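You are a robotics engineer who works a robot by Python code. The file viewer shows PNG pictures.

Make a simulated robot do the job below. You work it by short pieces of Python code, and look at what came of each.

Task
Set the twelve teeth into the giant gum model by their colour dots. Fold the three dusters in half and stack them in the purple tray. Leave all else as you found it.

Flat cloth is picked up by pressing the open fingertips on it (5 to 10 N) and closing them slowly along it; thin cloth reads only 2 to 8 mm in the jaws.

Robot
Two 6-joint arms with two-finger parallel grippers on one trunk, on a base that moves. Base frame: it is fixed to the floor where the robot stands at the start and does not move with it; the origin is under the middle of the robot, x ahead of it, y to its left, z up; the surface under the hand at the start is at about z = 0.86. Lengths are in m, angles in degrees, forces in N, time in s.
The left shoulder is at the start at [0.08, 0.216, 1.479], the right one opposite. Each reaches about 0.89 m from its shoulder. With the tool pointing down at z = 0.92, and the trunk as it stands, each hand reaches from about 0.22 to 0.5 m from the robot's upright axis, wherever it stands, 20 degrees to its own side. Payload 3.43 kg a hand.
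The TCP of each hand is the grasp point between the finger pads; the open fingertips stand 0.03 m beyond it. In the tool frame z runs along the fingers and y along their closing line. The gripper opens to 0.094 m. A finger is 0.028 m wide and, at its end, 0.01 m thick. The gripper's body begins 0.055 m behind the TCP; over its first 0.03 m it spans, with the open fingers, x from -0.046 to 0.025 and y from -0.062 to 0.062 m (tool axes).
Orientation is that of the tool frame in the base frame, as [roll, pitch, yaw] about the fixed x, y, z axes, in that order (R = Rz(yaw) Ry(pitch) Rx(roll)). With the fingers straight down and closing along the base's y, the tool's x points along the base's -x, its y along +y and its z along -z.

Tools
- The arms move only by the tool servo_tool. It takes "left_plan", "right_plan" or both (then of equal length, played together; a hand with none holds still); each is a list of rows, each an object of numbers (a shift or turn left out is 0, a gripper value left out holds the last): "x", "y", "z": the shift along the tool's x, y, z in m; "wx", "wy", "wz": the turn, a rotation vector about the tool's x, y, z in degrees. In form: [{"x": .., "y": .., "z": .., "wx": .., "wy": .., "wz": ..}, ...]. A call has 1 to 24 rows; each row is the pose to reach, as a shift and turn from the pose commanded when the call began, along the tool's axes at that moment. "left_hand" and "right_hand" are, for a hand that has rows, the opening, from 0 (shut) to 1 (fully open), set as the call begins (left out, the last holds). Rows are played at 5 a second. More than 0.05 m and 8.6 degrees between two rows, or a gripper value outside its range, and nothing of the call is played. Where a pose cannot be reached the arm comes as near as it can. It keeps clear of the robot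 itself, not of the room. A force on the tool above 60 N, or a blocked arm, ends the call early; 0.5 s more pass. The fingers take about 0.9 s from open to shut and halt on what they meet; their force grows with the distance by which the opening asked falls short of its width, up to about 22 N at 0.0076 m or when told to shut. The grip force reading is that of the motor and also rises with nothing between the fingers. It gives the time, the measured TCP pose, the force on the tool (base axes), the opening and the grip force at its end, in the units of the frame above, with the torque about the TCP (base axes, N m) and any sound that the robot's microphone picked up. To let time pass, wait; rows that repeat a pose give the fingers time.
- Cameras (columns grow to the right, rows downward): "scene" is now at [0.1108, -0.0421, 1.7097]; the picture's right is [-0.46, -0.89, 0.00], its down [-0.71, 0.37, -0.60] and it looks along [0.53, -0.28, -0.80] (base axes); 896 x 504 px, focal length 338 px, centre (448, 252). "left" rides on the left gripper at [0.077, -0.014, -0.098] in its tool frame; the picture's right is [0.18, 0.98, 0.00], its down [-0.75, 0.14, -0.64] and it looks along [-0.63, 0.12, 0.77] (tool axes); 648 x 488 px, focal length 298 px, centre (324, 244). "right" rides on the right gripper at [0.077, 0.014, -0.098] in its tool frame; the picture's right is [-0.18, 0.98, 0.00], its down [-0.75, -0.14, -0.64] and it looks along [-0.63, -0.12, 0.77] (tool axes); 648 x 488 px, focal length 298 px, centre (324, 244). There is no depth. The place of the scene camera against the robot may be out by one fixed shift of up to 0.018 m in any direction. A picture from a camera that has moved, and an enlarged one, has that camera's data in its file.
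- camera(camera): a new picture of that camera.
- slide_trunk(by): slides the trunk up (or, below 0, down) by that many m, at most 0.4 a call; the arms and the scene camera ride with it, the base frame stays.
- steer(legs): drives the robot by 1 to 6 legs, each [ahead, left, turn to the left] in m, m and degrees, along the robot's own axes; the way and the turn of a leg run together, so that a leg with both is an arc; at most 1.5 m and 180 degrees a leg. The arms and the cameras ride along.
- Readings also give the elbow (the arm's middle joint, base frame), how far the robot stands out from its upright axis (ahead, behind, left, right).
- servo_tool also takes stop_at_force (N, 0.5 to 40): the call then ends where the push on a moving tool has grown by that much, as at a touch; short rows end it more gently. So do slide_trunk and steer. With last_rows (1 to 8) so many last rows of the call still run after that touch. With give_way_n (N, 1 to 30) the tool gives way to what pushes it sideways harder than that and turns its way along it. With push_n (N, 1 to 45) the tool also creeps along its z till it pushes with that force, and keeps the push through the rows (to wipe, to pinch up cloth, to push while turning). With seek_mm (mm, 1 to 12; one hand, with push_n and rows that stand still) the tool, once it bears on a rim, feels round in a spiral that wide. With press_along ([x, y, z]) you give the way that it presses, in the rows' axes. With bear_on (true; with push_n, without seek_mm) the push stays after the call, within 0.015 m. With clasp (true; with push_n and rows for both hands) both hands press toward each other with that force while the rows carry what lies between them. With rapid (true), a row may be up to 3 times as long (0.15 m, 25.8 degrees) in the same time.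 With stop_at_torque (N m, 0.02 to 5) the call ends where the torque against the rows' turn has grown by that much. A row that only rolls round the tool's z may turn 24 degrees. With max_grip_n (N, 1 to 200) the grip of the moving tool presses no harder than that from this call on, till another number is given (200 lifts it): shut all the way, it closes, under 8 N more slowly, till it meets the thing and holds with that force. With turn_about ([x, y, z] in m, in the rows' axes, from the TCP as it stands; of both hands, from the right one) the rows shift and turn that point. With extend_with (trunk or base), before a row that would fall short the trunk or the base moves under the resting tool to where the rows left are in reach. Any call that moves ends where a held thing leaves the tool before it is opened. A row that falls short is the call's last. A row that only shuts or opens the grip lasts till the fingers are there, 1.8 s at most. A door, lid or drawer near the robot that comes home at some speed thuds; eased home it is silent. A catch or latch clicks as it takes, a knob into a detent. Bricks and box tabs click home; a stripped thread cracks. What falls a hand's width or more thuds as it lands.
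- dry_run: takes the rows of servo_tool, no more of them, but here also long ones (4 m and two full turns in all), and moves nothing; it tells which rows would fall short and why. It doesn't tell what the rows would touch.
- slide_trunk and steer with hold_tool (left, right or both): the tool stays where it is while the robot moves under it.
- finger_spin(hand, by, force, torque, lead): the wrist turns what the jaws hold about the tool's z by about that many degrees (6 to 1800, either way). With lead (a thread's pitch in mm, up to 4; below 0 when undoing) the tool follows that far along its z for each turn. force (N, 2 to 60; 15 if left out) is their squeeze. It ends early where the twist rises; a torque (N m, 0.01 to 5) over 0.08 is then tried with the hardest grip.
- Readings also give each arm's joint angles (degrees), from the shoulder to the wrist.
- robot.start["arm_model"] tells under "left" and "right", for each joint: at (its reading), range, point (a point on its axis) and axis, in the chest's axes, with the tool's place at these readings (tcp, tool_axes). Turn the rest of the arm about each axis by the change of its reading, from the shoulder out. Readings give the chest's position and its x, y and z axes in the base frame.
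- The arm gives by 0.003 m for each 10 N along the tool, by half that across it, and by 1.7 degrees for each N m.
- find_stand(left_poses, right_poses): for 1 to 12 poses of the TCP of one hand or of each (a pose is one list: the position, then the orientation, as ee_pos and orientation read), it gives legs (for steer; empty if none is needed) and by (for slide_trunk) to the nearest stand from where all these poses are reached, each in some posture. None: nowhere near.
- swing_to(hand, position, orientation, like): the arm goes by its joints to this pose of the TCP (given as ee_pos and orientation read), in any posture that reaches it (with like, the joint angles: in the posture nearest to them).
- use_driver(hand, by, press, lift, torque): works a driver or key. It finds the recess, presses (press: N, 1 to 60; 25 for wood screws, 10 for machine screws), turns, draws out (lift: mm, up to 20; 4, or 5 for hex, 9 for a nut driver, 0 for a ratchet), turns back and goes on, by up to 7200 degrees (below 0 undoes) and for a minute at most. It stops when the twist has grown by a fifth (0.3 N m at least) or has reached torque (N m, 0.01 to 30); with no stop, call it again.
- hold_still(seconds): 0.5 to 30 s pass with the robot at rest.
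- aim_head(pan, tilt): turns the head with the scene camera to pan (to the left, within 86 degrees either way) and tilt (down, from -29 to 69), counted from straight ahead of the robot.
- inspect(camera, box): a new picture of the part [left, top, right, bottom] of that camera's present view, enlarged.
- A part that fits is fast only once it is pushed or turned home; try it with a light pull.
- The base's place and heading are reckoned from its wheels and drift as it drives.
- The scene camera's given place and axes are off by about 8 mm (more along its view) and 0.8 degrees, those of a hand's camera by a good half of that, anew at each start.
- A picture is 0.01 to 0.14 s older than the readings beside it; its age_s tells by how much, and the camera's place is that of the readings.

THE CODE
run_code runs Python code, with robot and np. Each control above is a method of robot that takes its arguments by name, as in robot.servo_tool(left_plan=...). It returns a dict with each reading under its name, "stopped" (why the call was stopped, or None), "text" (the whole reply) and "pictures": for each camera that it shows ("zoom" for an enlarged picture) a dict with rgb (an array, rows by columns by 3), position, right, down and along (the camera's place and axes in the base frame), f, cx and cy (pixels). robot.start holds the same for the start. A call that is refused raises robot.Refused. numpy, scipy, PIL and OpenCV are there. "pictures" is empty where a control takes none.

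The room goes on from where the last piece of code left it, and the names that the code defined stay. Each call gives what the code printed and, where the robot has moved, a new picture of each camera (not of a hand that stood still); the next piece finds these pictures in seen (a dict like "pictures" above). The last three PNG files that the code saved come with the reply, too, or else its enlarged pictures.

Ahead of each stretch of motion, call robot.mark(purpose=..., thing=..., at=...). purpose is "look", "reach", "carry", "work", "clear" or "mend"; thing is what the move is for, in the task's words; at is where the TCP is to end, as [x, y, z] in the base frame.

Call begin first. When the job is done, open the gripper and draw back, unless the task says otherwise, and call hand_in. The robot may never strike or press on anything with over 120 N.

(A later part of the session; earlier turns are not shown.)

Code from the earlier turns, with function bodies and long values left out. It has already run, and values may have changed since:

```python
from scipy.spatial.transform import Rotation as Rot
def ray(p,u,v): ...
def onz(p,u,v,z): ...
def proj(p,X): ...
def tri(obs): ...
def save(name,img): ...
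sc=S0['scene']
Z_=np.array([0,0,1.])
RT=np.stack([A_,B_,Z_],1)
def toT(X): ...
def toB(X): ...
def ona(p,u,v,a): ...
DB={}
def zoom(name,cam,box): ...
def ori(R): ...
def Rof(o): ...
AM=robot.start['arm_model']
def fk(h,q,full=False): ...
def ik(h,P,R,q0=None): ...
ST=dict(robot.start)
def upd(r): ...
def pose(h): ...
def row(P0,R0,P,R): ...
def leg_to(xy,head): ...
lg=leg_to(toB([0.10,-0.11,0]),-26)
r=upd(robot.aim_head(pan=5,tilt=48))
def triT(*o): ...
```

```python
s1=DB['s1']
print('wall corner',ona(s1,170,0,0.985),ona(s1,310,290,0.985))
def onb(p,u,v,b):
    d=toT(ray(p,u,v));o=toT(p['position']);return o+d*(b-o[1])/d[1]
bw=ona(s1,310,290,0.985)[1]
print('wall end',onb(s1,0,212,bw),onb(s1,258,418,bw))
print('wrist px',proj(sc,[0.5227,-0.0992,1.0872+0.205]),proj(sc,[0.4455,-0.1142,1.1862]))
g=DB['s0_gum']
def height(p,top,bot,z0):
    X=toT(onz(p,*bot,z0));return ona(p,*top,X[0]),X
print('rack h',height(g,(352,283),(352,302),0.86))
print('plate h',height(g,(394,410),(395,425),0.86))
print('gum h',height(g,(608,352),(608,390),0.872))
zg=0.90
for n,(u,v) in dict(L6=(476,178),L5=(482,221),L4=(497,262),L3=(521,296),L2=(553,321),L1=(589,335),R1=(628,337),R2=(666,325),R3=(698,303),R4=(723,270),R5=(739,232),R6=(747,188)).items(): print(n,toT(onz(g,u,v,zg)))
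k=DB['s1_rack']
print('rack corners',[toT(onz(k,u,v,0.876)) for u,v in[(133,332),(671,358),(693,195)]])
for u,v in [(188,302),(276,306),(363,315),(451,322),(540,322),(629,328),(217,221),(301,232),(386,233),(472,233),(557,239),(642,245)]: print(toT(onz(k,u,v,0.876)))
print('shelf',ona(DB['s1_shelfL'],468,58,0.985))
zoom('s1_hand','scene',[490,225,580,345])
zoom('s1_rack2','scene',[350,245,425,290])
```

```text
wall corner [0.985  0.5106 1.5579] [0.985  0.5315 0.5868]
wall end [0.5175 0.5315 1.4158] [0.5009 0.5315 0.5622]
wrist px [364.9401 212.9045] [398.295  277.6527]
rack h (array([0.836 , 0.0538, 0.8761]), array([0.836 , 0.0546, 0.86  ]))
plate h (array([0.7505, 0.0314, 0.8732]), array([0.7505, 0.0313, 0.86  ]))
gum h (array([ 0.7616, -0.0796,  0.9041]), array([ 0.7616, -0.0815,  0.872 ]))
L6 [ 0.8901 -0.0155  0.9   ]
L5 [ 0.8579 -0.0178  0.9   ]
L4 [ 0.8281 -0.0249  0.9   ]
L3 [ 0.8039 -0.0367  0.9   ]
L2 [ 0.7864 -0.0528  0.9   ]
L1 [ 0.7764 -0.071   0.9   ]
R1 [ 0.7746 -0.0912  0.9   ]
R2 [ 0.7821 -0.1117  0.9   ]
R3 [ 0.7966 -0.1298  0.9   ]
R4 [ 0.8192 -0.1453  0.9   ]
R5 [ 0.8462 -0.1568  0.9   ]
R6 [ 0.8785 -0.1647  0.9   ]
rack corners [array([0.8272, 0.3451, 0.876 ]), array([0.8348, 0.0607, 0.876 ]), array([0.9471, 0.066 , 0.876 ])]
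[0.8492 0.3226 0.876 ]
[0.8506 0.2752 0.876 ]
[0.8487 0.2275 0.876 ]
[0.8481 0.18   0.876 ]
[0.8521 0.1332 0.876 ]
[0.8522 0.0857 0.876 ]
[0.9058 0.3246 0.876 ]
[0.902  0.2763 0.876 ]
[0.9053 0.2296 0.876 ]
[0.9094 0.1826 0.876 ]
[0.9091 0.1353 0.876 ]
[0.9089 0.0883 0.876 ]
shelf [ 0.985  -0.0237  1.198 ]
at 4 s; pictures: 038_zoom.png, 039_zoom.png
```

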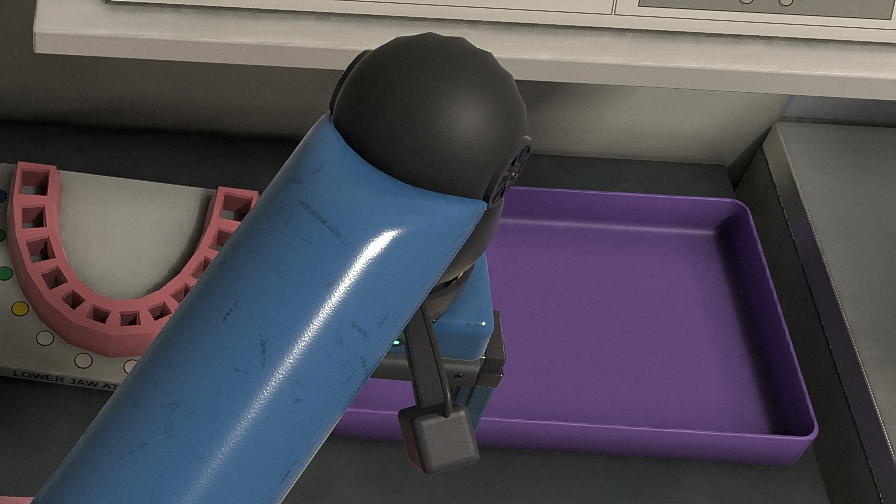

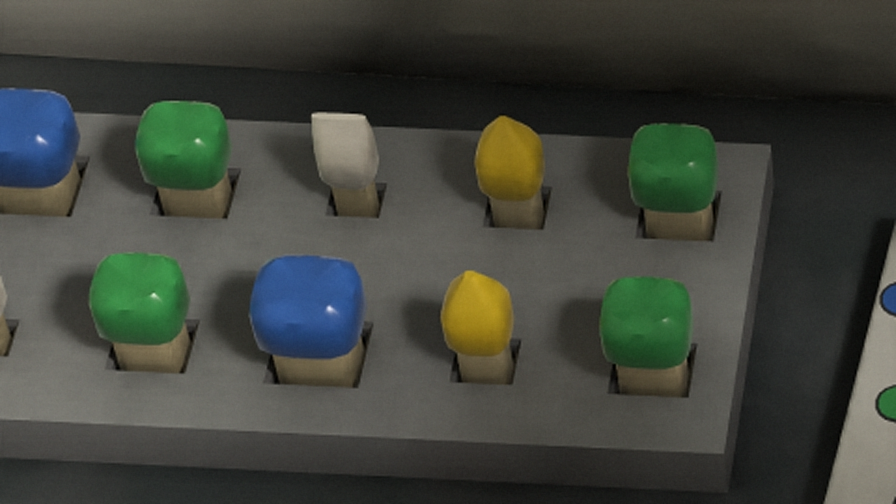

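```python
def Rtool(head,lean,top=True):
    # table frame; tool points along heading 'head' (deg from +a to +b), leaning 'lean' from straight down; camera on the far/top side if top
    h=np.radians(head);l=np.radians(lean);d=np.array([np.cos(h),np.sin(h),0])
    z=d*np.sin(l)-Z_*np.cos(l);x=d*np.cos(l)+Z_*np.sin(l)
    if not top:x=-x
    return np.stack([x,np.cross(z,x),z],1)
def Rz(d): return Rot.from_euler('z',d,degrees=True).as_matrix()
def ikA(h,P,R):
    # closed form, chest frame, J6<0 branch
    s=np.array([0.0797,0.2158 if h=='left' else -0.2155,0.0002]);W=P-0.205*R[:,2];d=W-s
    r=np.hypot(d[0],d[1]);D=np.linalg.norm(d);L1,L2=0.3642,0.3197
    c=(D*D-L1*L1-L2*L2)/(2*L1*L2)
    if c>1: return None
    e=np.arccos(c);u=np.arctan2(r,-d[2])-np.arctan2(L2*np.sin(e),L1+L2*np.cos(e))
    j1=np.degrees(np.arctan2(d[1],d[0]));j2=np.degrees(u)-5.9;j4=np.degrees(e)+12.5
    E=s+L1*(np.array([d[0],d[1],0])/r*np.sin(u)-Z_*np.cos(u))
    pit=np.radians(j2+j4);hd=np.array([d[0],d[1],0])/r
    f=hd*np.sin(pit)-Z_*np.cos(pit);lat=np.cross(Z_,hd);dn=np.cross(lat,f)
    t=R[:,2];j6=-np.degrees(np.arccos(np.clip(f@t,-1,1)));j5=np.degrees(np.arctan2(t@lat,t@dn))
    ax=np.cross(f,t);ax/=np.linalg.norm(ax)
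    x0=np.cross(t,ax)
    j7=np.degrees(np.arctan2(np.cross(x0,R[:,0])@t,x0@R[:,0]))
    return np.array([j1,j2,j4,j5,j6,j7]),E,W
print(ikA('left',np.array(AM['left']['tcp']),np.array(AM['left']['tool_axes']).T),AM['left']['at'])
SOCK=dict(L6=(0.890,-0.0155,1),L5=(0.858,-0.018,9),L4=(0.828,-0.025,20),L3=(0.804,-0.037,34),L2=(0.786,-0.053,52),L1=(0.776,-0.071,74),R1=(0.775,-0.091,-82),R2=(0.782,-0.112,-60),R3=(0.797,-0.130,-42),R4=(0.819,-0.145,-28),R5=(0.846,-0.157,-17),R6=(0.878,-0.165,-9))
RACK={}
for i,c in enumerate('WWGBYG'): RACK['f%d'%i]=(0.858,0.3226-0.0474*i,c)
for i,c in enumerate('WBGWYG'): RACK['b%d'%i]=(0.915,0.3246-0.0474*i,c)
def ev(st,C,R):
    a0,b0,ph,zc=st;Q=Rz(ph);P=np.array(C)-0.022*R[:,2]
    o=ikA('left',Q.T@(P-[a0,b0,zc]),Q.T@R)
    if o is None: return 'out'
    return '%s ez%.2f'%(np.round(o[0]).astype(int),o[1][2]+zc)
for st in [(0.20,-0.12,-15,1.32),(0.19,-0.16,-25,1.32)]:
    print(st)
    for n,(a,b,h) in SOCK.items(): print(n,ev(st,(a,b,0.916),Rtool(h,40)),ev(st,(a,b,0.95),Rtool(h,40)))
    for n,(a,b,c) in RACK.items(): print(n,c,'ptL',ev(st,(a,b,0.90),Rtool(90,40)),'ptR',ev(st,(a,b,0.90),Rtool(-90,40)))
```

```text
(array([ -35.407 ,   34.5741,   78.516 ,   -0.0196, -113.0562,  144.5567]), array([ 0.2724,  0.0788, -0.2768]), array([ 0.5222, -0.0988, -0.1861])) [-35.41, 34.61, 0.0, 78.54, 0.02, -113.13, 35.45]
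(0.2, -0.12, -15, 1.32)
L6 [  3  14 104   8 -78 -12] ez0.98 [  3  16 107   8 -84 -11] ez0.98
L5 [ -1  10 109  16 -82 -22] ez0.97 [ -1  12 112  16 -87 -20] ez0.97
L4 [ -7   8 111  25 -87 -36] ez0.97 [ -7  11 114  25 -93 -33] ez0.97
L3 [-13  10 109  35 -96 -51] ez0.97 [ -13   12  112   35 -101  -48] ez0.97
L2 [ -18   15  101   42 -107  -69] ez0.98 [ -18   18  105   43 -111  -65] ez0.99
L1 [ -20   24   88   44 -119  -89] ez1.00 [ -20   26   92   46 -122  -85] ez1.01
R1 [  13   14  103  -41 -105   65] ez0.98 [  13   16  107  -42 -109   61] ez0.98
R2 [  7   8 112 -30 -92  43] ez0.97 [  7  10 115 -31 -97  40] ez0.97
R3 [ -1   6 114 -17 -83  23] ez0.96 [ -1   9 117 -17 -89  21] ez0.97
R4 [ -7   8 111  -4 -79   5] ez0.97 [ -7  11 114  -4 -85   5] ez0.97
R5 [-11  13 105   6 -78  -8] ez0.98 [-11  15 108   6 -84  -8] ez0.98
R6 [-13  18  97  12 -77 -17] ez0.99 [-13  20 100  12 -82 -16] ez0.99
f0 W ptL [ 27  31  73  39 -94 -72] ez1.03 ptR out
f1 W ptL [ 22  30  76  40 -98 -75] ez1.02 ptR [  49   57   26  -33 -105  122] ez1.15
f2 G ptL [  17   29   77   41 -101  -79] ez1.02 ptR [  45   47   46  -36 -111  113] ez1.10
f3 B ptL [  11   29   76   41 -104  -82] ez1.02 ptR [  41   41   56  -38 -112  106] ez1.07
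f4 Y ptL [   6   30   75   42 -107  -87] ez1.03 ptR [  37   37   64  -40 -112  100] ez1.05
f5 G ptL [   1   32   72   41 -109  -91] ez1.03 ptR [  32   34   69  -41 -111   95] ez1.04
b0 W ptL [ 26  43  53  39 -87 -78] ez1.08 ptR out
b1 B ptL [ 21  41  56  40 -91 -81] ez1.07 ptR out
b2 G ptL [ 17  40  57  40 -95 -84] ez1.07 ptR out
b3 W ptL [ 12  40  57  40 -98 -87] ez1.07 ptR [ 39  62  15 -36 -95 117] ez1.18
b4 Y ptL [   7   41   55   40 -100  -92] ez1.07 ptR [  35   51   38  -38 -102  107] ez1.12
b5 G ptL [   3   43   52   40 -102  -96] ez1.08 ptR [  31   46   47  -39 -102  100] ez1.10
(0.19, -0.16, -25, 1.32)
L6 [ 22   9 110   3 -79  -3] ez0.97 [ 22  12 113   3 -85  -3] ez0.97
L5 [ 18   5 115  10 -81 -14] ez0.96 [ 18   8 119  10 -87 -13] ez0.97
L4 [ 12   3 118  20 -86 -28] ez0.96 [ 12   5 122  20 -92 -26] ez0.96
L3 [  5   3 117  31 -94 -44] ez0.96 [  5   6 121  32 -99 -41] ez0.96
L2 [  -1    8  111   41 -105  -62] ez0.97 [  -1   10  115   42 -110  -58] ez0.97
L1 [  -4   16  100   45 -118  -82] ez0.98 [  -4   18  104   47 -122  -77] ez0.99
R1 [  32   11  107  -43 -111   71] ez0.97 [  32   13  111  -45 -115   66] ez0.98
R2 [ 27   4 116 -35 -97  50] ez0.96 [  27    7  120  -36 -102   47] ez0.96
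R3 [ 19   1 120 -22 -87  31] ez0.96 [ 19   4 123 -22 -93  28] ez0.96
R4 [ 12   3 118 -10 -82  13] ez0.96 [ 12   5 122 -10 -88  12] ez0.96
R5 [  7   6 113   1 -80  -1] ez0.96 [  7   9 117   1 -86  -1] ez0.97
R6 [  4  12 107   8 -79 -11] ez0.97 [  4  14 110   8 -85 -10] ez0.98
f0 W ptL [ 44  31  74  37 -90 -66] ez1.03 ptR out
f1 W ptL [ 39  28  78  39 -94 -69] ez1.02 ptR out
f2 G ptL [ 34  27  81  40 -98 -72] ez1.01 ptR [  61   53   33  -33 -109  122] ez1.13
f3 B ptL [  29   26   82   41 -101  -76] ez1.01 ptR [  58   44   50  -36 -114  114] ez1.09
f4 Y ptL [  23   26   82   42 -105  -79] ez1.01 ptR [  54   39   60  -38 -115  107] ez1.06
f5 G ptL [  18   26   81   42 -108  -84] ez1.01 ptR [  49   35   68  -40 -115  101] ez1.04
b0 W ptL [ 42  42  55  38 -84 -72] ez1.07 ptR out
b1 B ptL [ 38  39  60  39 -88 -74] ez1.06 ptR out
b2 G ptL [ 33  37  63  40 -93 -77] ez1.05 ptR out
b3 W ptL [ 29  36  65  40 -96 -80] ez1.05 ptR out
b4 Y ptL [ 24  36  65  41 -99 -84] ez1.05 ptR [  51   53   32  -36 -103  113] ez1.13
b5 G ptL [  19   37   64   41 -102  -88] ez1.05 ptR [  47   47   46  -38 -106  106] ez1.10
at 4 s; pictures: none, as the robot has not moved
```

```python
from scipy.spatial.transform import Slerp
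def Rt(head,lean): return Rtool(head,lean,False)
def poseT(h):
    P,R=pose(h);return toT(P),RT.T@R
CMD={}
def sync(h): CMD[h]=poseT(h)
def path(h,wps,n=None,v=0.04,w=7.5,ease=True,start=None):
    # smooth path through way points (table frame) -> list of poses
    P0,R0=start or CMD[h];Ps=[P0]+[np.array(p,float) for p,_ in wps];Rs=[R0]+[r for _,r in wps]
    seg=[max(np.linalg.norm(Ps[i+1]-Ps[i])/v,np.degrees(Rot.from_matrix(Rs[i].T@Rs[i+1]).magnitude())/w,1e-3) for i in range(len(wps))]
    s=np.r_[0,np.cumsum(seg)];sl=Slerp(s,Rot.from_matrix(np.array(Rs)))
    if n is None:n=int(np.ceil(s[-1]))+(1 if ease and s[-1]>1.5 else 0)
    if ease and n>=3:
        ww=np.ones(n);ww[0]=.55;ww[-1]=.45;t=np.cumsum(ww)/ww.sum()*s[-1]
    else:t=np.linspace(0,s[-1],n+1)[1:]
    t=np.minimum(t,s[-1]);Ps=np.array(Ps)
    return [(np.array([np.interp(x,s,Ps[:,k]) for k in range(3)]),sl(x).as_matrix()) for x in t]
def rows(h,ps): return [row(*CMD[h],P,R) for P,R in ps]
def show(r,hs=('left',)):
    print('t',r['t'],'stopped',r['stopped'])
    for h in hs:
        P,R=poseT(h);e=np.degrees(Rot.from_matrix(R@CMD[h][1].T).as_rotvec())
        print(h,'T',P,'err',np.round((P-CMD[h][0])*1000,1),np.round(e,2),'F',np.round(toT(r[h+'_wrist_force']),1),'w',r[h+'_gripper_width'],'gf',r[h+'_gripper_force'],'q',r[h+'_joint angles'])
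    ex=[l for l in r['text'].split('\n') if not l.startswith(('t:','left_','right_','trunk tr','robot x','stands','chest','head pan'))]
    if ex:print(ex)
def go(left=None,right=None,lh=None,rh=None,**kw):
    a={};hs=[]
    for h,ps,g in(('left',left,lh),('right',right,rh)):
        if ps is not None:
            a[h+'_plan']=rows(h,ps);hs.append(h)
            if g is not None:a[h+'_hand']=float(g)
    r=upd(robot.servo_tool(**a,**kw))
    for h,ps in(('left',left),('right',right)):
        if ps is not None:CMD[h]=ps[-1]
    show(r,hs);return r
def dry(left=None,right=None):
    a={h+'_plan':rows(h,ps) for h,ps in(('left',left),('right',right)) if ps is not None}
    print(robot.dry_run(**a)['text'])
def mark(purpose,thing,P): robot.mark(purpose=purpose,thing=thing,at=[float(v) for v in toB(P)])
def stand():
    c=toT(ST['chest position']);return (c[0],c[1],ST['robot x, y, heading'][2]+26,c[2])
sync('left');sync('right')
stF=(0.20,-0.115,-15,1.32);st0=stand();print(st0)
def carryback(P,R):
    Q=Rz(st0[2])@Rz(stF[2]).T
    return Q@(np.array(P)-[stF[0],stF[1],stF[3]])+[st0[0],st0[1],st0[3]],Q@R
Lf=((0.715,-0.075,1.0),Rt(0,18));Rf=((0.66,-0.37,0.99),Rt(58,25))
def jq(h,P,R,st=None):
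    st=st or stand();Q=Rz(st[2]);o=ikA(h,Q.T@(np.array(P)-[st[0],st[1],st[3]]),Q.T@R)
    if o is None:return None
    q=o[0].copy();q[5]=(q[5]+360)%360-180
    return np.round(q),Q@o[1]+[st[0],st[1],st[3]],Q@o[2]+[st[0],st[1],st[3]]
print(jq('left',*Lf,stF));print(jq('right',*Rf,stF))
for P,R in [((0.70,-0.37,0.97),Rt(50,30)),((0.72,-0.35,0.96),Rt(45,35)),((0.72,-0.38,0.96),Rt(55,30))]: print(jq('right',P,R,stF))
print(carryback(*Lf)[0],carryback(*Rf)[0])
```

```text
(np.float64(0.0967251726330744), np.float64(-0.11003463536133501), -0.10000000000000142, np.float64(1.4788))
(array([ -10.,   13.,  127.,    9., -123.,  -19.]), array([0.4404, 0.0229, 0.9759]), array([ 0.6517, -0.075 ,  1.195 ]))
(array([   1.,   18.,  115.,   28., -121.,  -55.]), array([ 0.3639, -0.38  ,  0.9871]), array([ 0.6141, -0.4435,  1.1758]))
(array([   1.,   18.,  108.,   29., -110.,  -50.]), array([ 0.3656, -0.3804,  0.9879]), array([ 0.6341, -0.4485,  1.1475]))
(array([   3.,   17.,  107.,   29., -101.,  -46.]), array([ 0.3578, -0.3732,  0.9839]), array([ 0.6369, -0.4331,  1.1279]))
(array([  -0.,   22.,  101.,   30., -109.,  -57.]), array([ 0.384 , -0.3882,  0.9974]), array([ 0.6612, -0.464 ,  1.1375]))
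[0.5841 0.061  1.1588] [ 0.6068 -0.2382  1.1488]
at 4 s; pictures: none, as the robot has not moved
```

```python
Lf=((0.745,-0.075,0.985),Rt(0,28));Rf=((0.71,-0.38,0.965),Rt(55,31))
print(jq('left',*Lf,stF),jq('right',*Rf,stF))
Lb=carryback(*Lf);Rb=carryback(*Rf);print(Lb[0],Rb[0])
pl=path('left',[Lb],n=14);pr=path('right',[Rb],n=14)
dry(pl,pr)
for i in range(0,14,3):print(jq('left',*pl[i]),jq('right',*pr[i]))
```

```text
(array([ -10.,   10.,  125.,   12., -109.,  -19.]), array([0.4206, 0.0318, 0.9691]), array([ 0.6488, -0.075 ,  1.166 ])) (array([  -1.,   20.,  104.,   31., -110.,  -56.]), array([ 0.3765, -0.3883,  0.9938]), array([ 0.6494, -0.4665,  1.1407]))
[0.6131 0.0688 1.1438] [ 0.6577 -0.235   1.1238]
left hand would fall short: row 4, 5, 6 (row 4: joint 5 at its end (1 is at the shoulder); short by 0.023 m and 2.0 degrees; another posture of the arm reaches the last pose; with extend_with the robot looks for a place from which the rows are in reach)
right hand would fall short: row 3, 4, 5, 6, 7, 8 (row 3: joint 5 at its end (1 is at the shoulder); short by 0.012 m and 2.0 degrees; no clear posture reaches the last pose from here; it does with the base 0.1 m ahead and 0.0 to the left; it does with the tool turned by [14.0, -1.0, 5.0] degrees about the base axes; with extend_with the robot looks for a place from which the rows are in reach)
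(array([ -35.,   33.,   81.,    1., -114.,  -35.]), array([ 0.3649, -0.0253,  1.1959]), array([ 0.6145, -0.199 ,  1.2946])) (array([ -45.,   -4.,  118.,    2., -114.,  -47.]), array([ 0.1847, -0.3344,  1.115 ]), array([ 0.3987, -0.5507,  1.2132]))
(array([ -30.,   26.,   96.,    5., -116.,  -32.]), array([0.3415, 0.0084, 1.1691]), array([ 0.5904, -0.1385,  1.3058])) (array([ -32.,   -3.,  122.,   10., -117.,  -46.]), array([ 0.1925, -0.3362,  1.1153]), array([ 0.4413, -0.4947,  1.2386]))
(array([ -25.,   20.,  108.,    9., -116.,  -28.]), array([0.3189, 0.0382, 1.1505]), array([ 0.5669, -0.0793,  1.3145])) (array([ -20.,    2.,  121.,   18., -117.,  -46.]), array([ 0.222 , -0.3428,  1.1181]), array([ 0.4902, -0.4427,  1.2606]))
(array([ -19.,   14.,  117.,   12., -113.,  -24.]), array([0.2966, 0.0642, 1.1376]), array([ 0.5443, -0.0213,  1.3207])) (array([ -10.,    9.,  116.,   24., -115.,  -49.]), array([ 0.27  , -0.3426,  1.1275]), array([ 0.5467, -0.3926,  1.2798]))
(array([ -11.,   10.,  124.,   12., -109.,  -19.]), array([0.2752, 0.0857, 1.1289]), array([0.5232, 0.0356, 1.3244])) (array([  -2.,   19.,  106.,   30., -111.,  -55.]), array([ 0.3283, -0.3314,  1.1482]), array([ 0.6111, -0.3419,  1.2971]))
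at 4 s; pictures: scene
```

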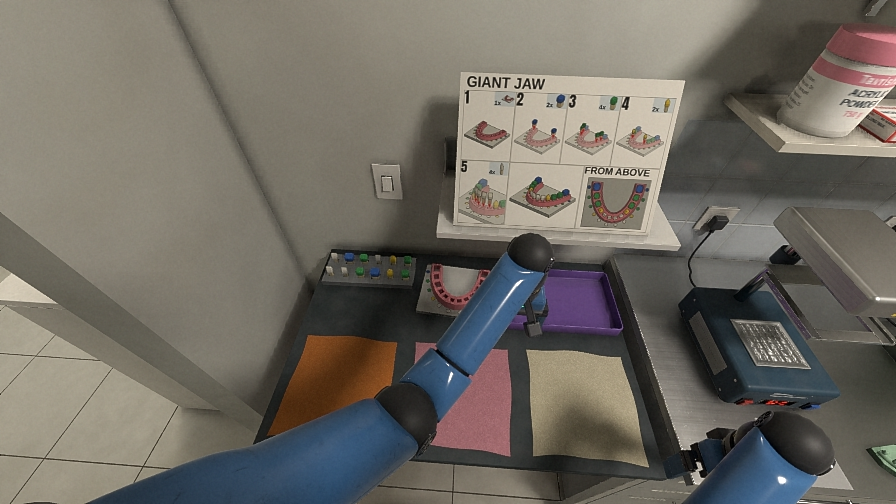

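```python
def chest():
    return toT(ST['chest position']),RT.T@np.array(ST['chest axes']).T if False else RT.T@Rz(ST['robot x, y, heading'][2])
def jpath(h,P,R,n):
    c,Q=chest();P0,R0=CMD[h]
    q0,e0=ik(h,Q.T@(P0-c),Q.T@R0,ST[h+'_joint angles']);q1,e1=ik(h,Q.T@(np.array(P)-c),Q.T@R,q0)
    assert e0<1 and e1<1,(e0,e1)
    ww=np.ones(n);ww[0]=.55;ww[-1]=.45;out=[]
    for t in np.cumsum(ww)/ww.sum():
        p,r=fk(h,q0+(q1-q0)*t);out.append((Q@p+c,Rot.from_matrix(Q@r).as_matrix()))
    out[-1]=(np.array(P,float),R);return out
pl=jpath('left',*Lb,13);pr=jpath('right',*Rb,13)
t=robot.dry_run(left_plan=rows('left',pl),right_plan=rows('right',pr))['text'];print(t)
print(np.array([p for p,_ in pl]).max(0),np.array([p for p,_ in pr]).max(0))
if 'every row' in t:
    mark('reach','teeth in the rack',Lb[0])
    go(pl,pr,lh=1.0)
    r=upd(robot.slide_trunk(by=float(1.32-ST['chest position'][2])));print(r['stopped'],r['chest position'],r['left_elbow'],r['right_elbow'])
    sync('left');sync('right');print(CMD['left'][0],CMD['right'][0])
```

```text
every row is in reach
[0.6463 0.0688 1.1438] [ 0.6577 -0.235   1.1238]
t 6.8 stopped None
left T [0.613  0.0683 1.1438] err [-0.1 -0.4  0. ] [ 0.03 -0.1   0.1 ] F [-0.4 -0.5  0.3] w 0.0938 gf 0.1 q [-10.1, 9.5, 0.0, 125.2, -12.2, -108.6, 18.7]
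right T [ 0.6575 -0.2348  1.1241] err [-0.2  0.1  0.3] [-0.12 -0.05  0.15] F [-0.7 -1.3 -0.3] w 0.0938 gf 0.1 q [0.9, 20.5, 0.0, 103.7, 31.1, -110.1, -56.5]
["left joints allow a turn about the tool's z of: [190.0, -150.0]", "right joints allow a turn about the tool's z of: [220.0, -110.0]"]
None [0.0385, -0.1408, 1.3199] [0.284, -0.04, 0.969] [0.159, -0.443, 0.994]
[0.6129 0.0691 0.9856] [ 0.6573 -0.2346  0.9657]
at 9 s; pictures: scene, right, left
```

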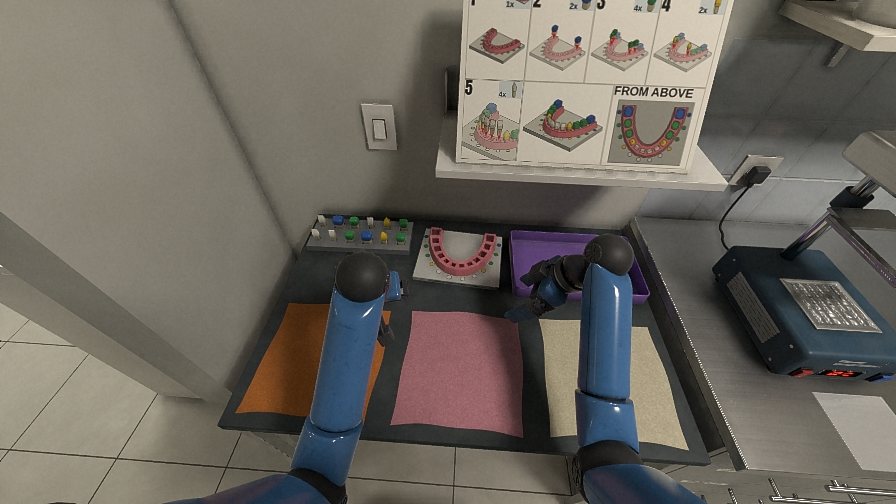

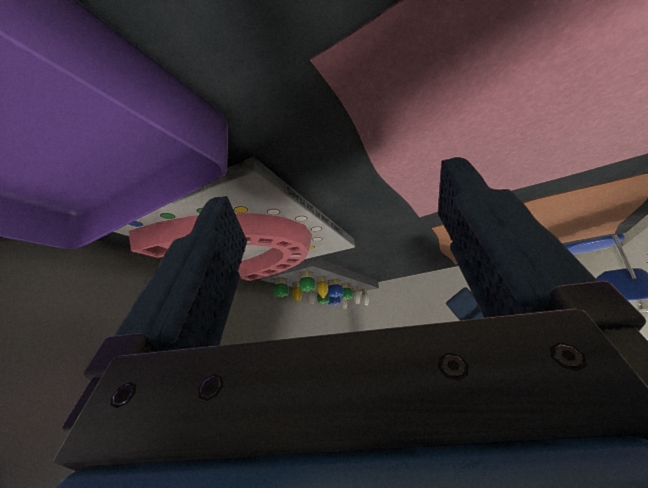

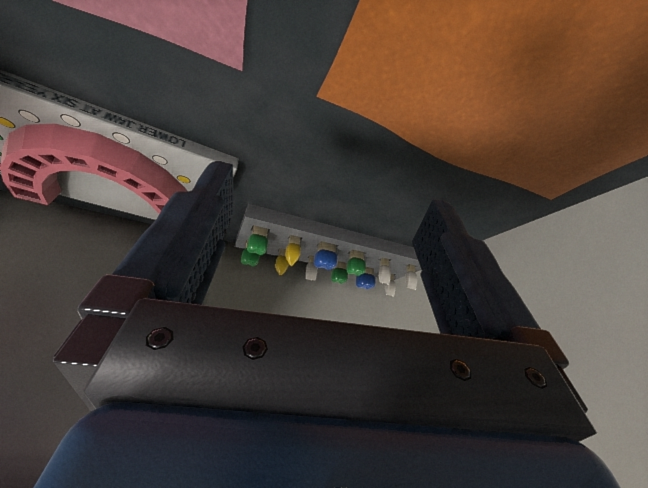

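```python
DB['s2']=seen['scene'];DB['l2']=seen['left'];DB['r2']=seen['right']
zoom('s2_gum','scene',[385,212,535,297]);zoom('s2_rack','scene',[285,195,435,280]);zoom('s2_shelfL','scene',[355,100,505,185]);zoom('s2_shelfR','scene',[630,125,780,210]);zoom('s2_all','scene',[210,200,730,492])
zoom('l2_rack','left',[235,185,425,315]);zoom('l2_rackA','left',[235,205,343,286]);zoom('l2_rackB','left',[320,225,428,306])
zoom('r2_rack','right',[265,250,373,331])
def flip(n): return DB[n]['rgb'][::-1,::-1]
save('a.png',DB['s2_gum']['rgb']);save('b.png',DB['s2_shelfL']['rgb'])
save('c.png',np.hstack([flip('l2_rackB'),flip('l2_rackA')]))
```

```text
at 9 s; pictures: a.png, b.png, c.png
```

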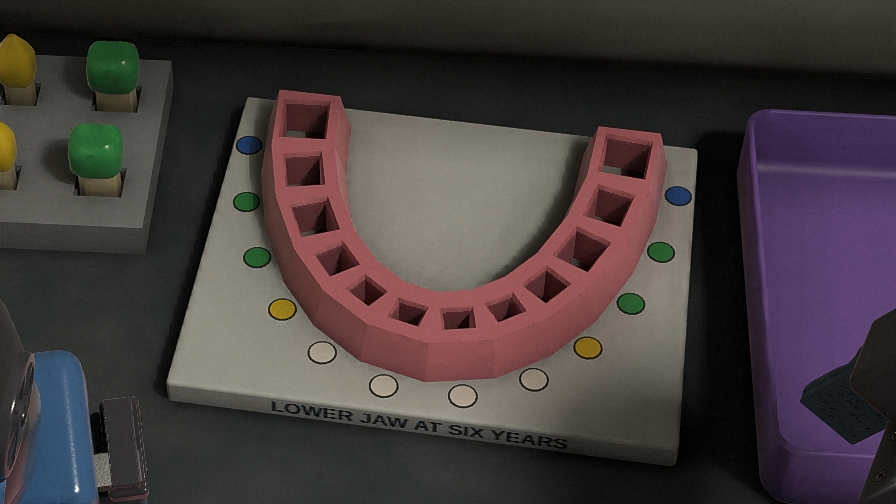

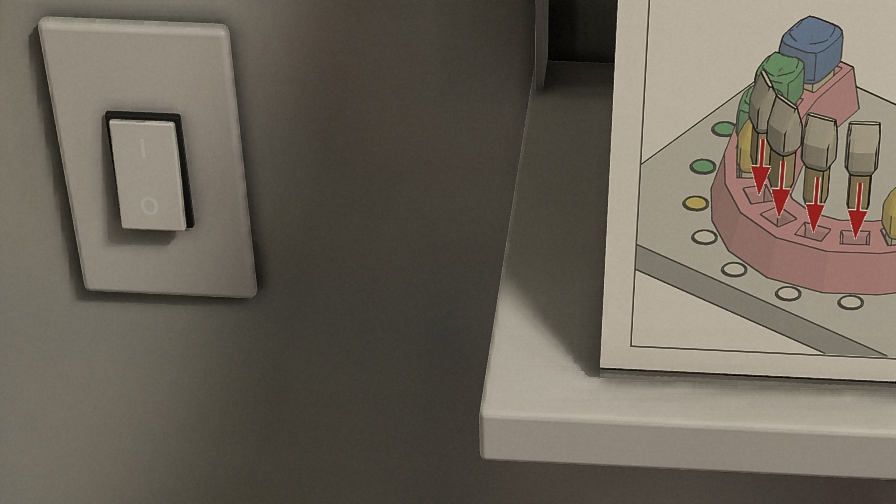

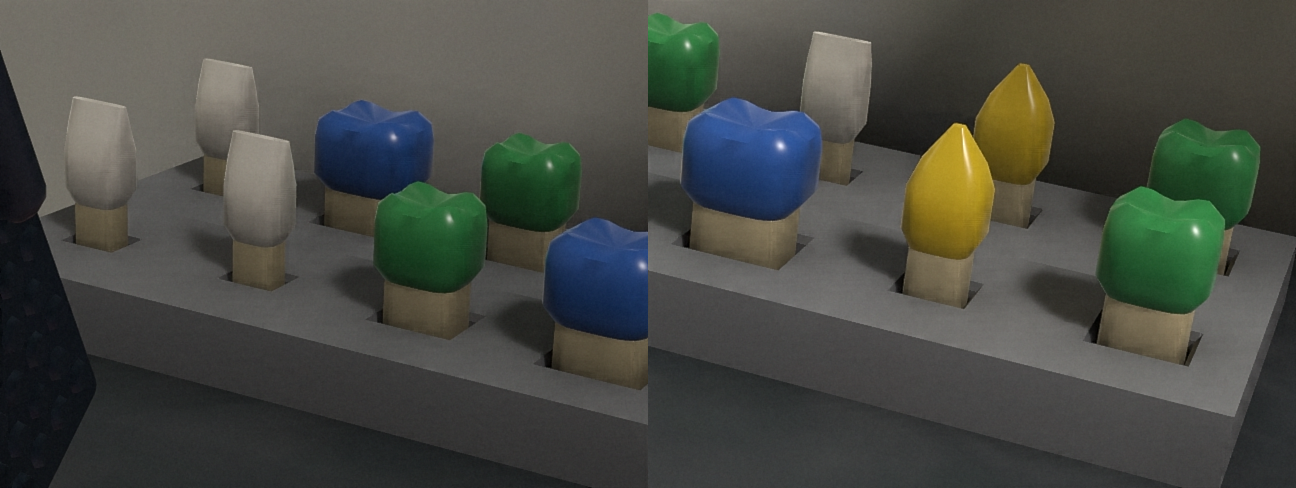

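```python
print('shelf FL top',triT(('s1_shelfL',426,426),('s2_shelfL',480,414)))
print('shelf FL bot',triT(('s1_shelfL',427,460),('s2_shelfL',481,457)))
def fl(n,u,v,off=0): 
    H,W=DB[n]['rgb'].shape[:2];return (n,W-1-(u-off),H-1-v)
print('rack FR top',triT(('s2_gum',146,229),fl('l2_rackA',1236,416,648)))
print('rack FR bot',triT(('s2_gum',145,253),fl('l2_rackA',1222,492,648)))
print('rack BR top',triT(('s2_gum',172,60),fl('l2_rackA',1297,237,648)))
print('y tip b',triT(('s2_gum',16,35),fl('l2_rackA',1025,64,648)))
print('gum BL',triT(('s1_rack',790,229),('s2_gum',279,90)))
print('tab front',[toT(onz(DB['s2'],u,v,0.86)) for u,v in[(219,425),(455,446),(710,461)]])
A=DB['l2_rackA']
for nm,pts in dict(Gf=[(1145,350),(1145,303),(1140,255),(1143,188)],Yf=[(932,301),(935,256),(935,205),(958,124)],Bf=[(735,258),(738,213),(738,165),(735,100)]).items():
    X=toT(onz(A,*fl('l2_rackA',*pts[0],648)[1:],0.876));print(nm,X,[ona(A,*fl('l2_rackA',*p,648)[1:],X[0]+d)[2].round(4) for p,d in zip(pts[1:],[0,-0.002,0.008 if nm=='Yf' else 0.016])])
save('a.png',DB['s2_rack']['rgb']);save('b.png',flip('r2_rack'));save('c.png',DB['s2_all']['rgb'])
```

```text
shelf FL top (array([ 0.7463, -0.032 ,  1.2015]), [array([ 2.6, -0. ]), array([-3.2,  0.1])])
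shelf FL bot (array([ 0.7402, -0.0327,  1.19  ]), [array([ 2.5, -0. ]), array([-3.1,  0.1])])
rack FR top (array([0.8255, 0.0555, 0.8869]), [array([0.8, 0.3]), array([1.7, 1. ])])
rack FR bot (array([0.8242, 0.056 , 0.8714]), [array([3.1, 0.9]), array([6.8, 4.1])])
rack BR top (array([0.9404, 0.0613, 0.8843]), [array([1.4, 0.4]), array([2.6, 1.4])])
y tip b (array([0.9117, 0.1285, 0.9218]), [array([1.2, 0.1]), array([2.1, 0.7])])
gum BL (array([0.9059, 0.005 , 0.9017]), [array([ 1.5, -0.1]), array([-1.8,  0.1])])
tab front [array([0.3731, 0.3501, 0.86  ]), array([ 0.3764, -0.101 ,  0.86  ]), array([ 0.3919, -0.5575,  0.86  ])]
Gf [0.8692 0.081  0.876 ] [np.float64(0.8868), np.float64(0.8982), np.float64(0.9069)]
Yf [0.8662 0.1295 0.876 ] [np.float64(0.8869), np.float64(0.8996), np.float64(0.9158)]
Bf [0.862  0.1771 0.876 ] [np.float64(0.8873), np.float64(0.8997), np.float64(0.9086)]
at 9 s; pictures: a.png, b.png, c.png
```

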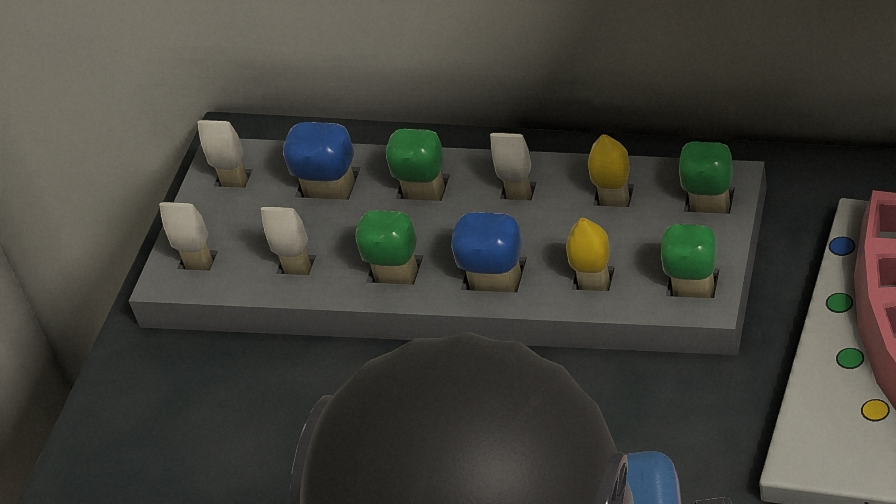

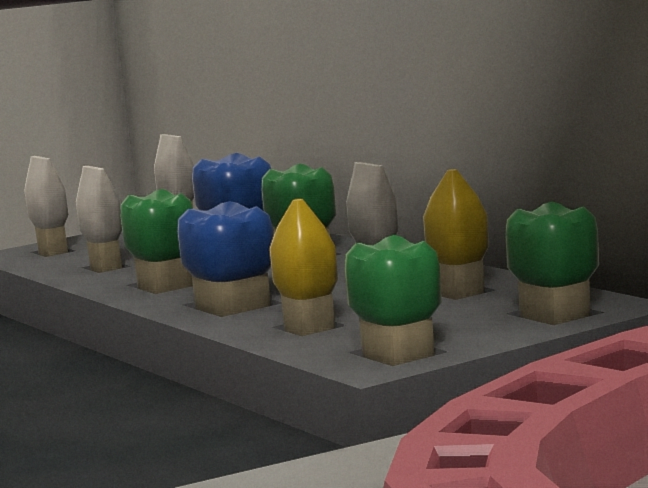

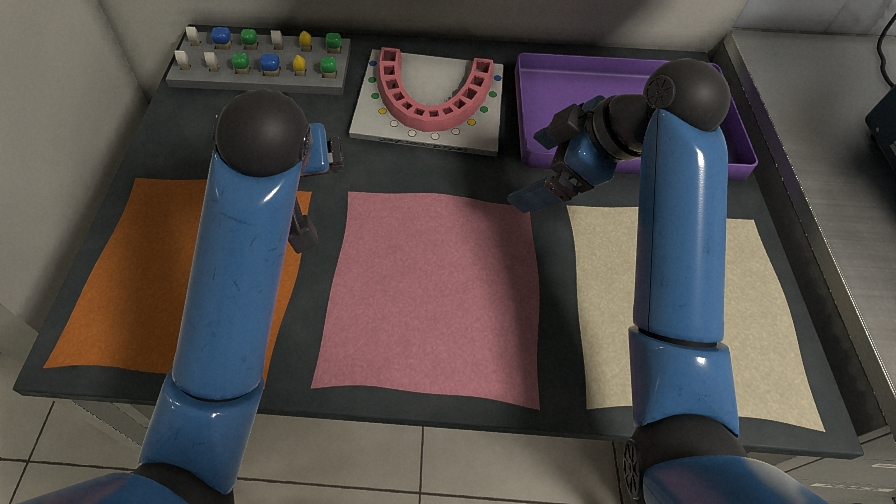

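```python
lg=leg_to(toB([0.195,-0.113,0]),-41);print(lg)
mark('reach','teeth in the rack',Lf[0])
r=upd(robot.steer(legs=[lg]));print(r['stopped'],r['robot x, y, heading'])
r=upd(robot.aim_head(pan=20,tilt=46))
sync('left');sync('right');print(CMD['left'][0],CMD['right'][0],stand())
```

```text
[0.10058706050224693, 0.0080479162318682, -14.899999999999999]
None [0.1258, -0.1941, -40.9]
[ 0.7399 -0.0742  0.9849] [ 0.7053 -0.3791  0.9649] (np.float64(0.19493396949191386), np.float64(-0.11498359682200587), -14.899999999999999, np.float64(1.3199))
at 13 s; pictures: scene, right, left
```

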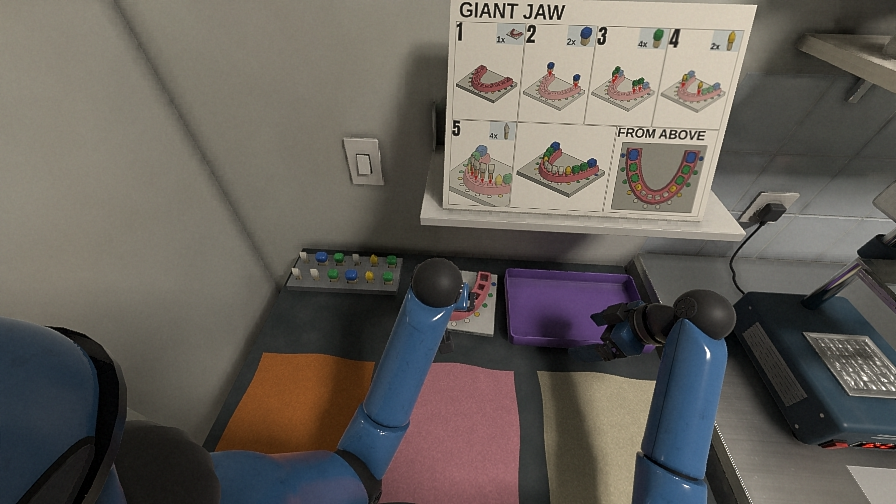

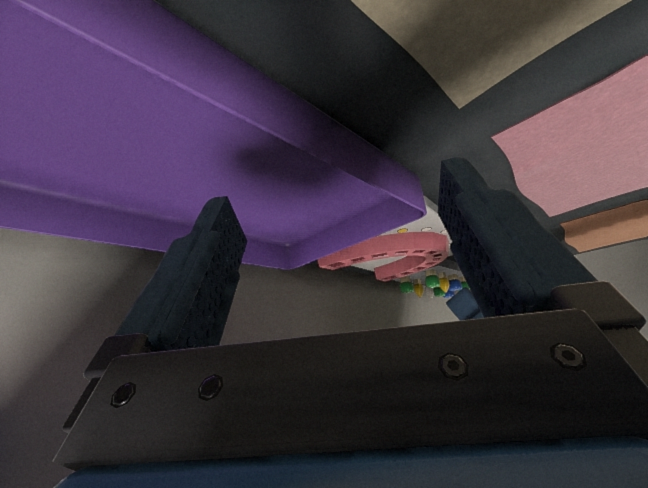

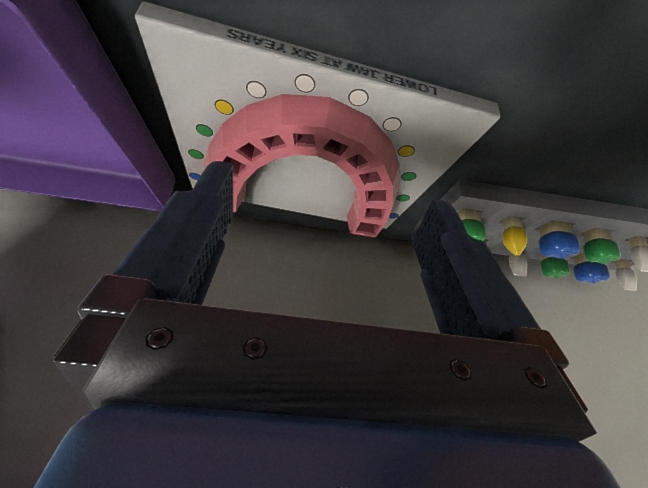

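```python
import time
def hires(name,cam,x0,y0,nx,ny,k=4):
    W,H=(896,504) if cam=='scene' else (648,488)
    w,h=W//k,H//k
    img=np.zeros((H*ny,W*nx,3),np.uint8);first=None
    for j in range(ny):
        for i in range(nx):
            p=robot.inspect(camera=cam,box=[x0+i*w,y0+j*h,x0+(i+1)*w,y0+(j+1)*h])['pictures']['zoom']
            assert p['rgb'].shape[:2]==(H,W),p['rgb'].shape
            img[j*H:(j+1)*H,i*W:(i+1)*W]=p['rgb']
            if first is None:first=dict(p)
    first['rgb']=img;first['cam']=cam
    if cam!='scene':
        first=flipcam(first);first['tcp']=poseT(cam)
    DB[name]=first;return first
def flipcam(p):
    q=dict(p);H,W=p['rgb'].shape[:2];q['rgb']=np.ascontiguousarray(p['rgb'][::-1,::-1]);q['right']=-np.array(p['right']);q['down']=-np.array(p['down']);q['cx']=W-p['cx'];q['cy']=H-p['cy'];return q
def bright(im,g=0.7): return (255*(np.asarray(im)/255.)**g).astype(np.uint8)
t0=time.time()
p=hires('l3','left',130,0,4,2) if False else hires('l3','left',162,40,3,2)
hires('l3r','left',450,170,1,1)
hires('s3','scene',275,230,1,1);DB['s3f']=seen['scene']
hires('r3','right',305,205,1,1)
print(time.time()-t0,{a:b for a,b in p.items() if a!='rgb'})
save('a.png',bright(DB['l3']['rgb']));save('b.png',bright(DB['s3']['rgb']));save('c.png',bright(np.hstack([DB['l3r']['rgb'],DB['r3']['rgb']])))
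```

```text
8.418105602264404 {'position': array([ 0.5235, -0.3549,  1.0364]), 'right': array([-0.2819, -0.9554,  0.0881]), 'down': array([-0.3897,  0.0301, -0.9205]), 'along': array([ 0.8768, -0.2938, -0.3807]), 'f': 1191.3, 'cx': 1296.0, 'cy': 160.0, 'age_s': 0.023, 'cam': 'left', 'tcp': (array([ 0.7399, -0.0742,  0.9849]), array([[-0.8829, -0.0027,  0.4695],
       [-0.0031,  1.    , -0.0001],
       [-0.4695, -0.0015, -0.8829]]))}
at 13 s; pictures: a.png, b.png, c.png
```

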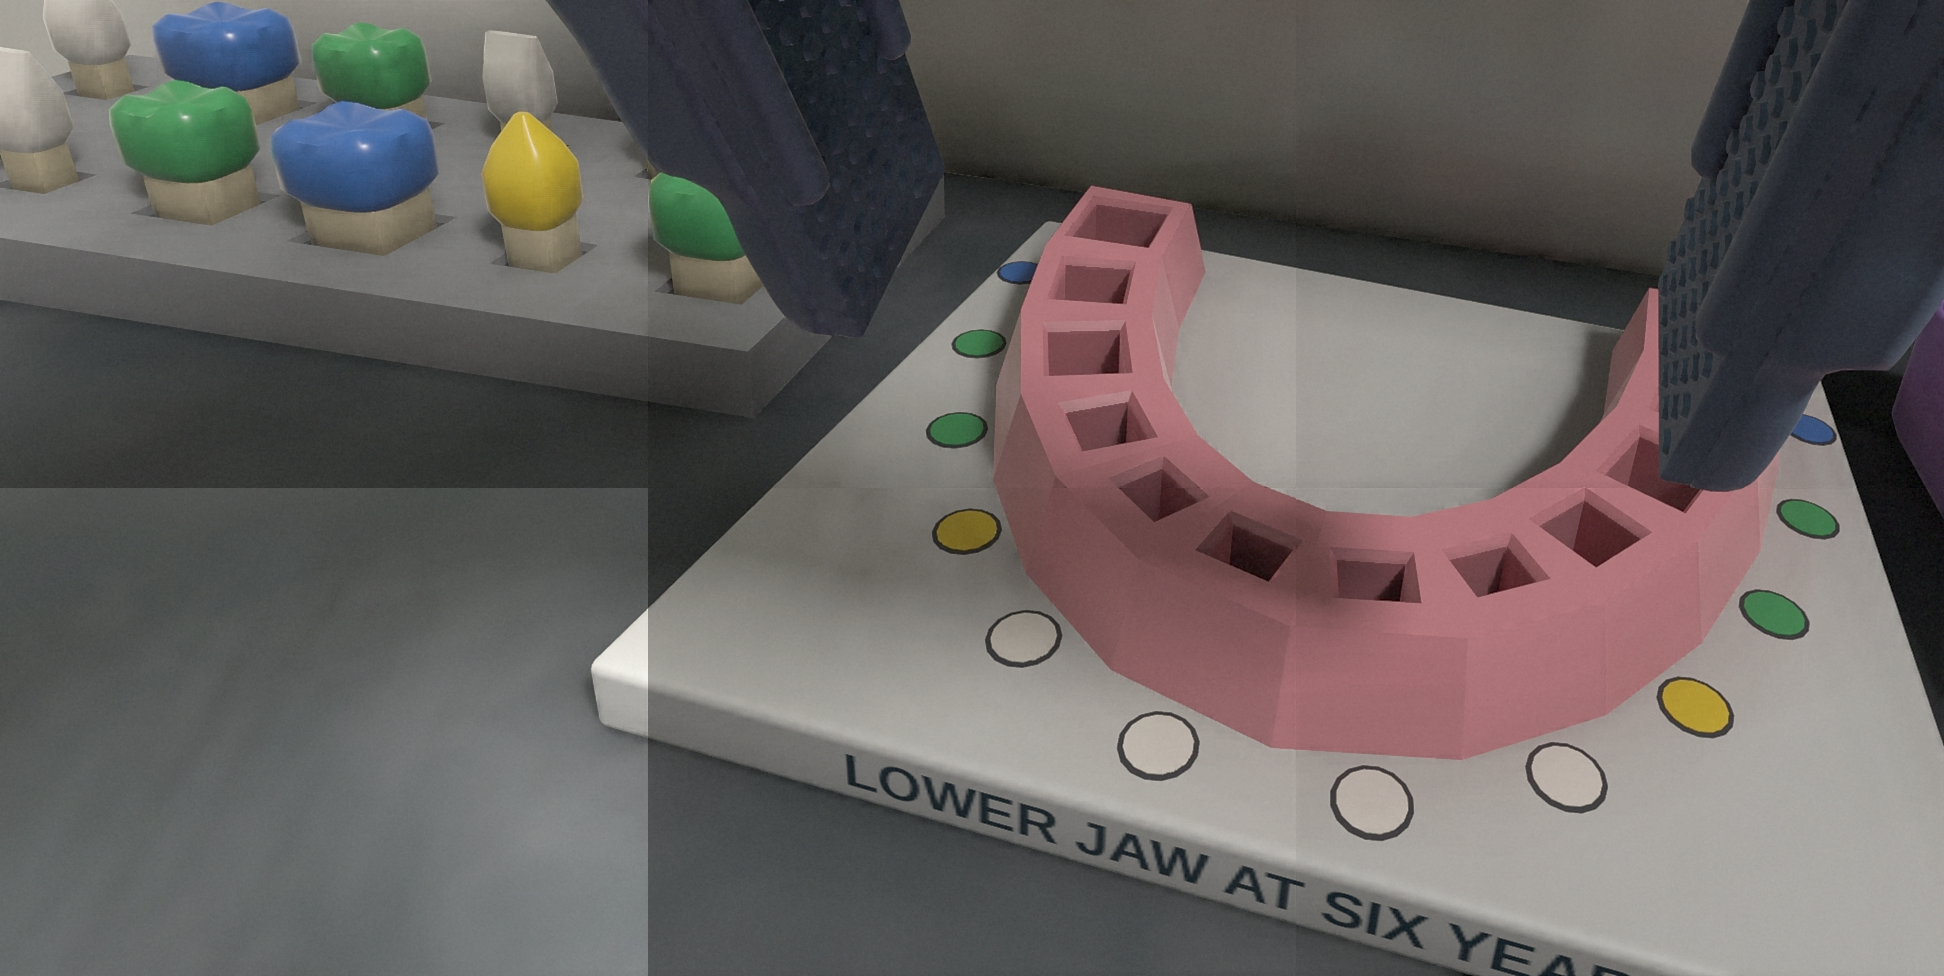

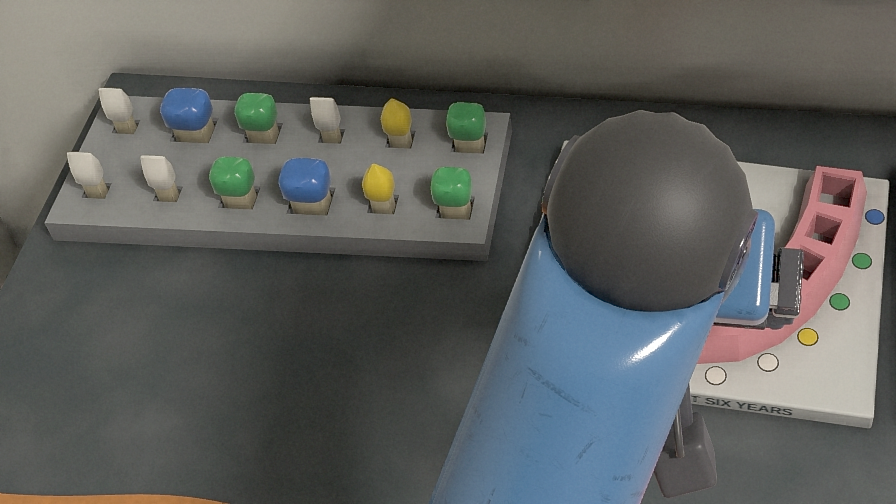

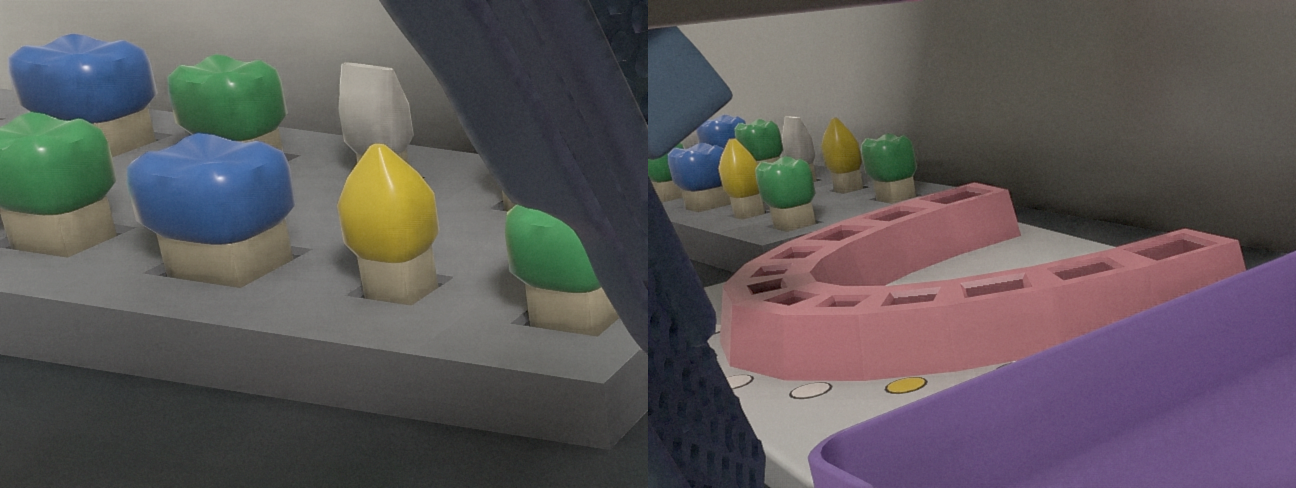

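```python
DB['s3_sh']=zoom('s3_sh','scene',[400,170,550,255])
print('rack FR top',triT(('s3',489,244),('l3',750,351)),'bot',triT(('s3',487,261),('l3',751,416)))
print('ytip',triT(('s3',375,164),('l3',523,112)))
print('R dots',triT(('s3',808,337),('l3',1695,707)),triT(('s3',716,376),('l3',1372,803)),triT(('s3',862,261),('l3',1808,519)))
print('shelf',toT(onz(DB['s3f'],420,217,1.2)),toT(onz(DB['s3f'],745,234,1.2)))
BOX=dict(shelf=((0.742,-0.57,1.178),(1.0,-0.028,1.6)),wall=((0.975,-1,0),(1.2,1,2)),lwall=((0.48,0.50,0),(1.2,0.7,2)),table=((0.365,-0.6,0.8),(1.0,0.38,0.868)),
 rack=((0.822,0.055,0.86),(0.95,0.355,0.885)),plate=((0.735,-0.2,0.86),(0.925,0.04,0.882)),gum=((0.755,-0.18,0.86),(0.915,0.005,0.908)),tray=((0.725,-0.57,0.86),(0.955,-0.215,0.905)))
def bdist(X,box):
    lo,hi=np.array(box[0]),np.array(box[1]);d=np.maximum(np.maximum(lo-X,X-hi),0);o=np.linalg.norm(d,axis=-1)
    return np.where(o>0,o,-np.min(np.minimum(X-lo,hi-X),axis=-1))
def handpts(h,w):
    out={}
    f=[]
    for s in(-1,1):
        for z in np.linspace(-0.05,0.03,21):
            hw=np.interp(z,[0.012,0.03],[0.014,0.009]);th=np.interp(z,[-0.05,0.0,0.03],[0.022,0.015,0.01])
            for x in np.linspace(-hw,hw,5):
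                for y in(w/2,w/2+th):f.append((x,s*y,z,0))
    out['finger']=np.array(f)
    out['body']=np.array([(x,y,z,0) for x in np.linspace(-0.046,0.025,8) for y in np.linspace(-0.062,0.062,13) for z in(-0.055,-0.07,-0.085,-0.105,-0.125)])
    s=-1 if h=='left' else 1
    out['cam']=np.array([(0.077+0.007,s*0.015,-0.098-0.008,0.021),(0.055,0,-0.12,0.012)])
    out['wrist']=np.array([(0,0,-0.205,0.042),(0,0,-0.17,0.038),(0,0,-0.14,0.038)])
    return out
def clear(h,ps,w=0.05,skip=(),lim=0.02):
    best={};hp=handpts(h,w);qs=[]
    for P,R in ps:
        o=jq(h,P,R)
        if o is None:print('OUT OF REACH',P);continue
        q,E,W=o;qs.append(q)
        parts={k:(v[:,:3]@R.T+P,v[:,3]) for k,v in hp.items()}
        parts['forearm']=(np.linspace(E,W,12),np.linspace(0.058,0.042,12))
        for k,(X,r) in parts.items():
            for n,b in BOX.items():
                if n in skip:continue
                d=(bdist(X,b)-r).min();best[k,n]=min(best.get((k,n),9),d)
    qs=np.array(qs)
    print('clear',{'%s/%s'%k:round(v*1000) for k,v in best.items() if v<lim},'J4min',qs[:,2].min(),'J6min',qs[:,4].min())
mid=(np.array([0.785,0.045,0.975]),Rt(40,36));pre=(np.array([0.862,0.16,0.962]),Rt(90,40))
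p1=path('left',[mid]);clear('left',p1,0.094);p2=path('left',[pre],start=mid);clear('left',p2,0.094);dry(p1);print(len(p1),len(p2))
```

```text
rack FR top (array([0.8302, 0.0566, 0.8855]), [array([ 3.5, -3.5]), array([-13.1,   7.6])]) bot (array([0.8322, 0.0601, 0.8658]), [array([ 4. , -4.4]), array([-15.2,   9.9])])
ytip (array([0.86  , 0.1311, 0.9204]), [array([ 3.4, -3.7]), array([-13.1,   6.4])])
R dots (array([ 0.7716, -0.1409,  0.8948]), [array([-2.2, -2.5]), array([ 9.3, 11.1])]) (array([ 0.7223, -0.0919,  0.9218]), [array([0.3, 0.1]), array([-1.6, -1. ])]) (array([ 0.8337, -0.1728,  0.8886]), [array([-2.1, -1.9]), array([7.2, 6.5])])
shelf [ 0.748  -0.0298  1.2   ] [ 0.7521 -0.5442  1.2   ]
clear {'wrist/shelf': 20, 'forearm/shelf': 20} J4min 117.0 J6min -108.0
clear {'wrist/shelf': 3, 'forearm/shelf': 3} J4min 79.0 J6min -109.0
every row is in reach
7 8
at 13 s; pictures: scene, 067_zoom.png
```

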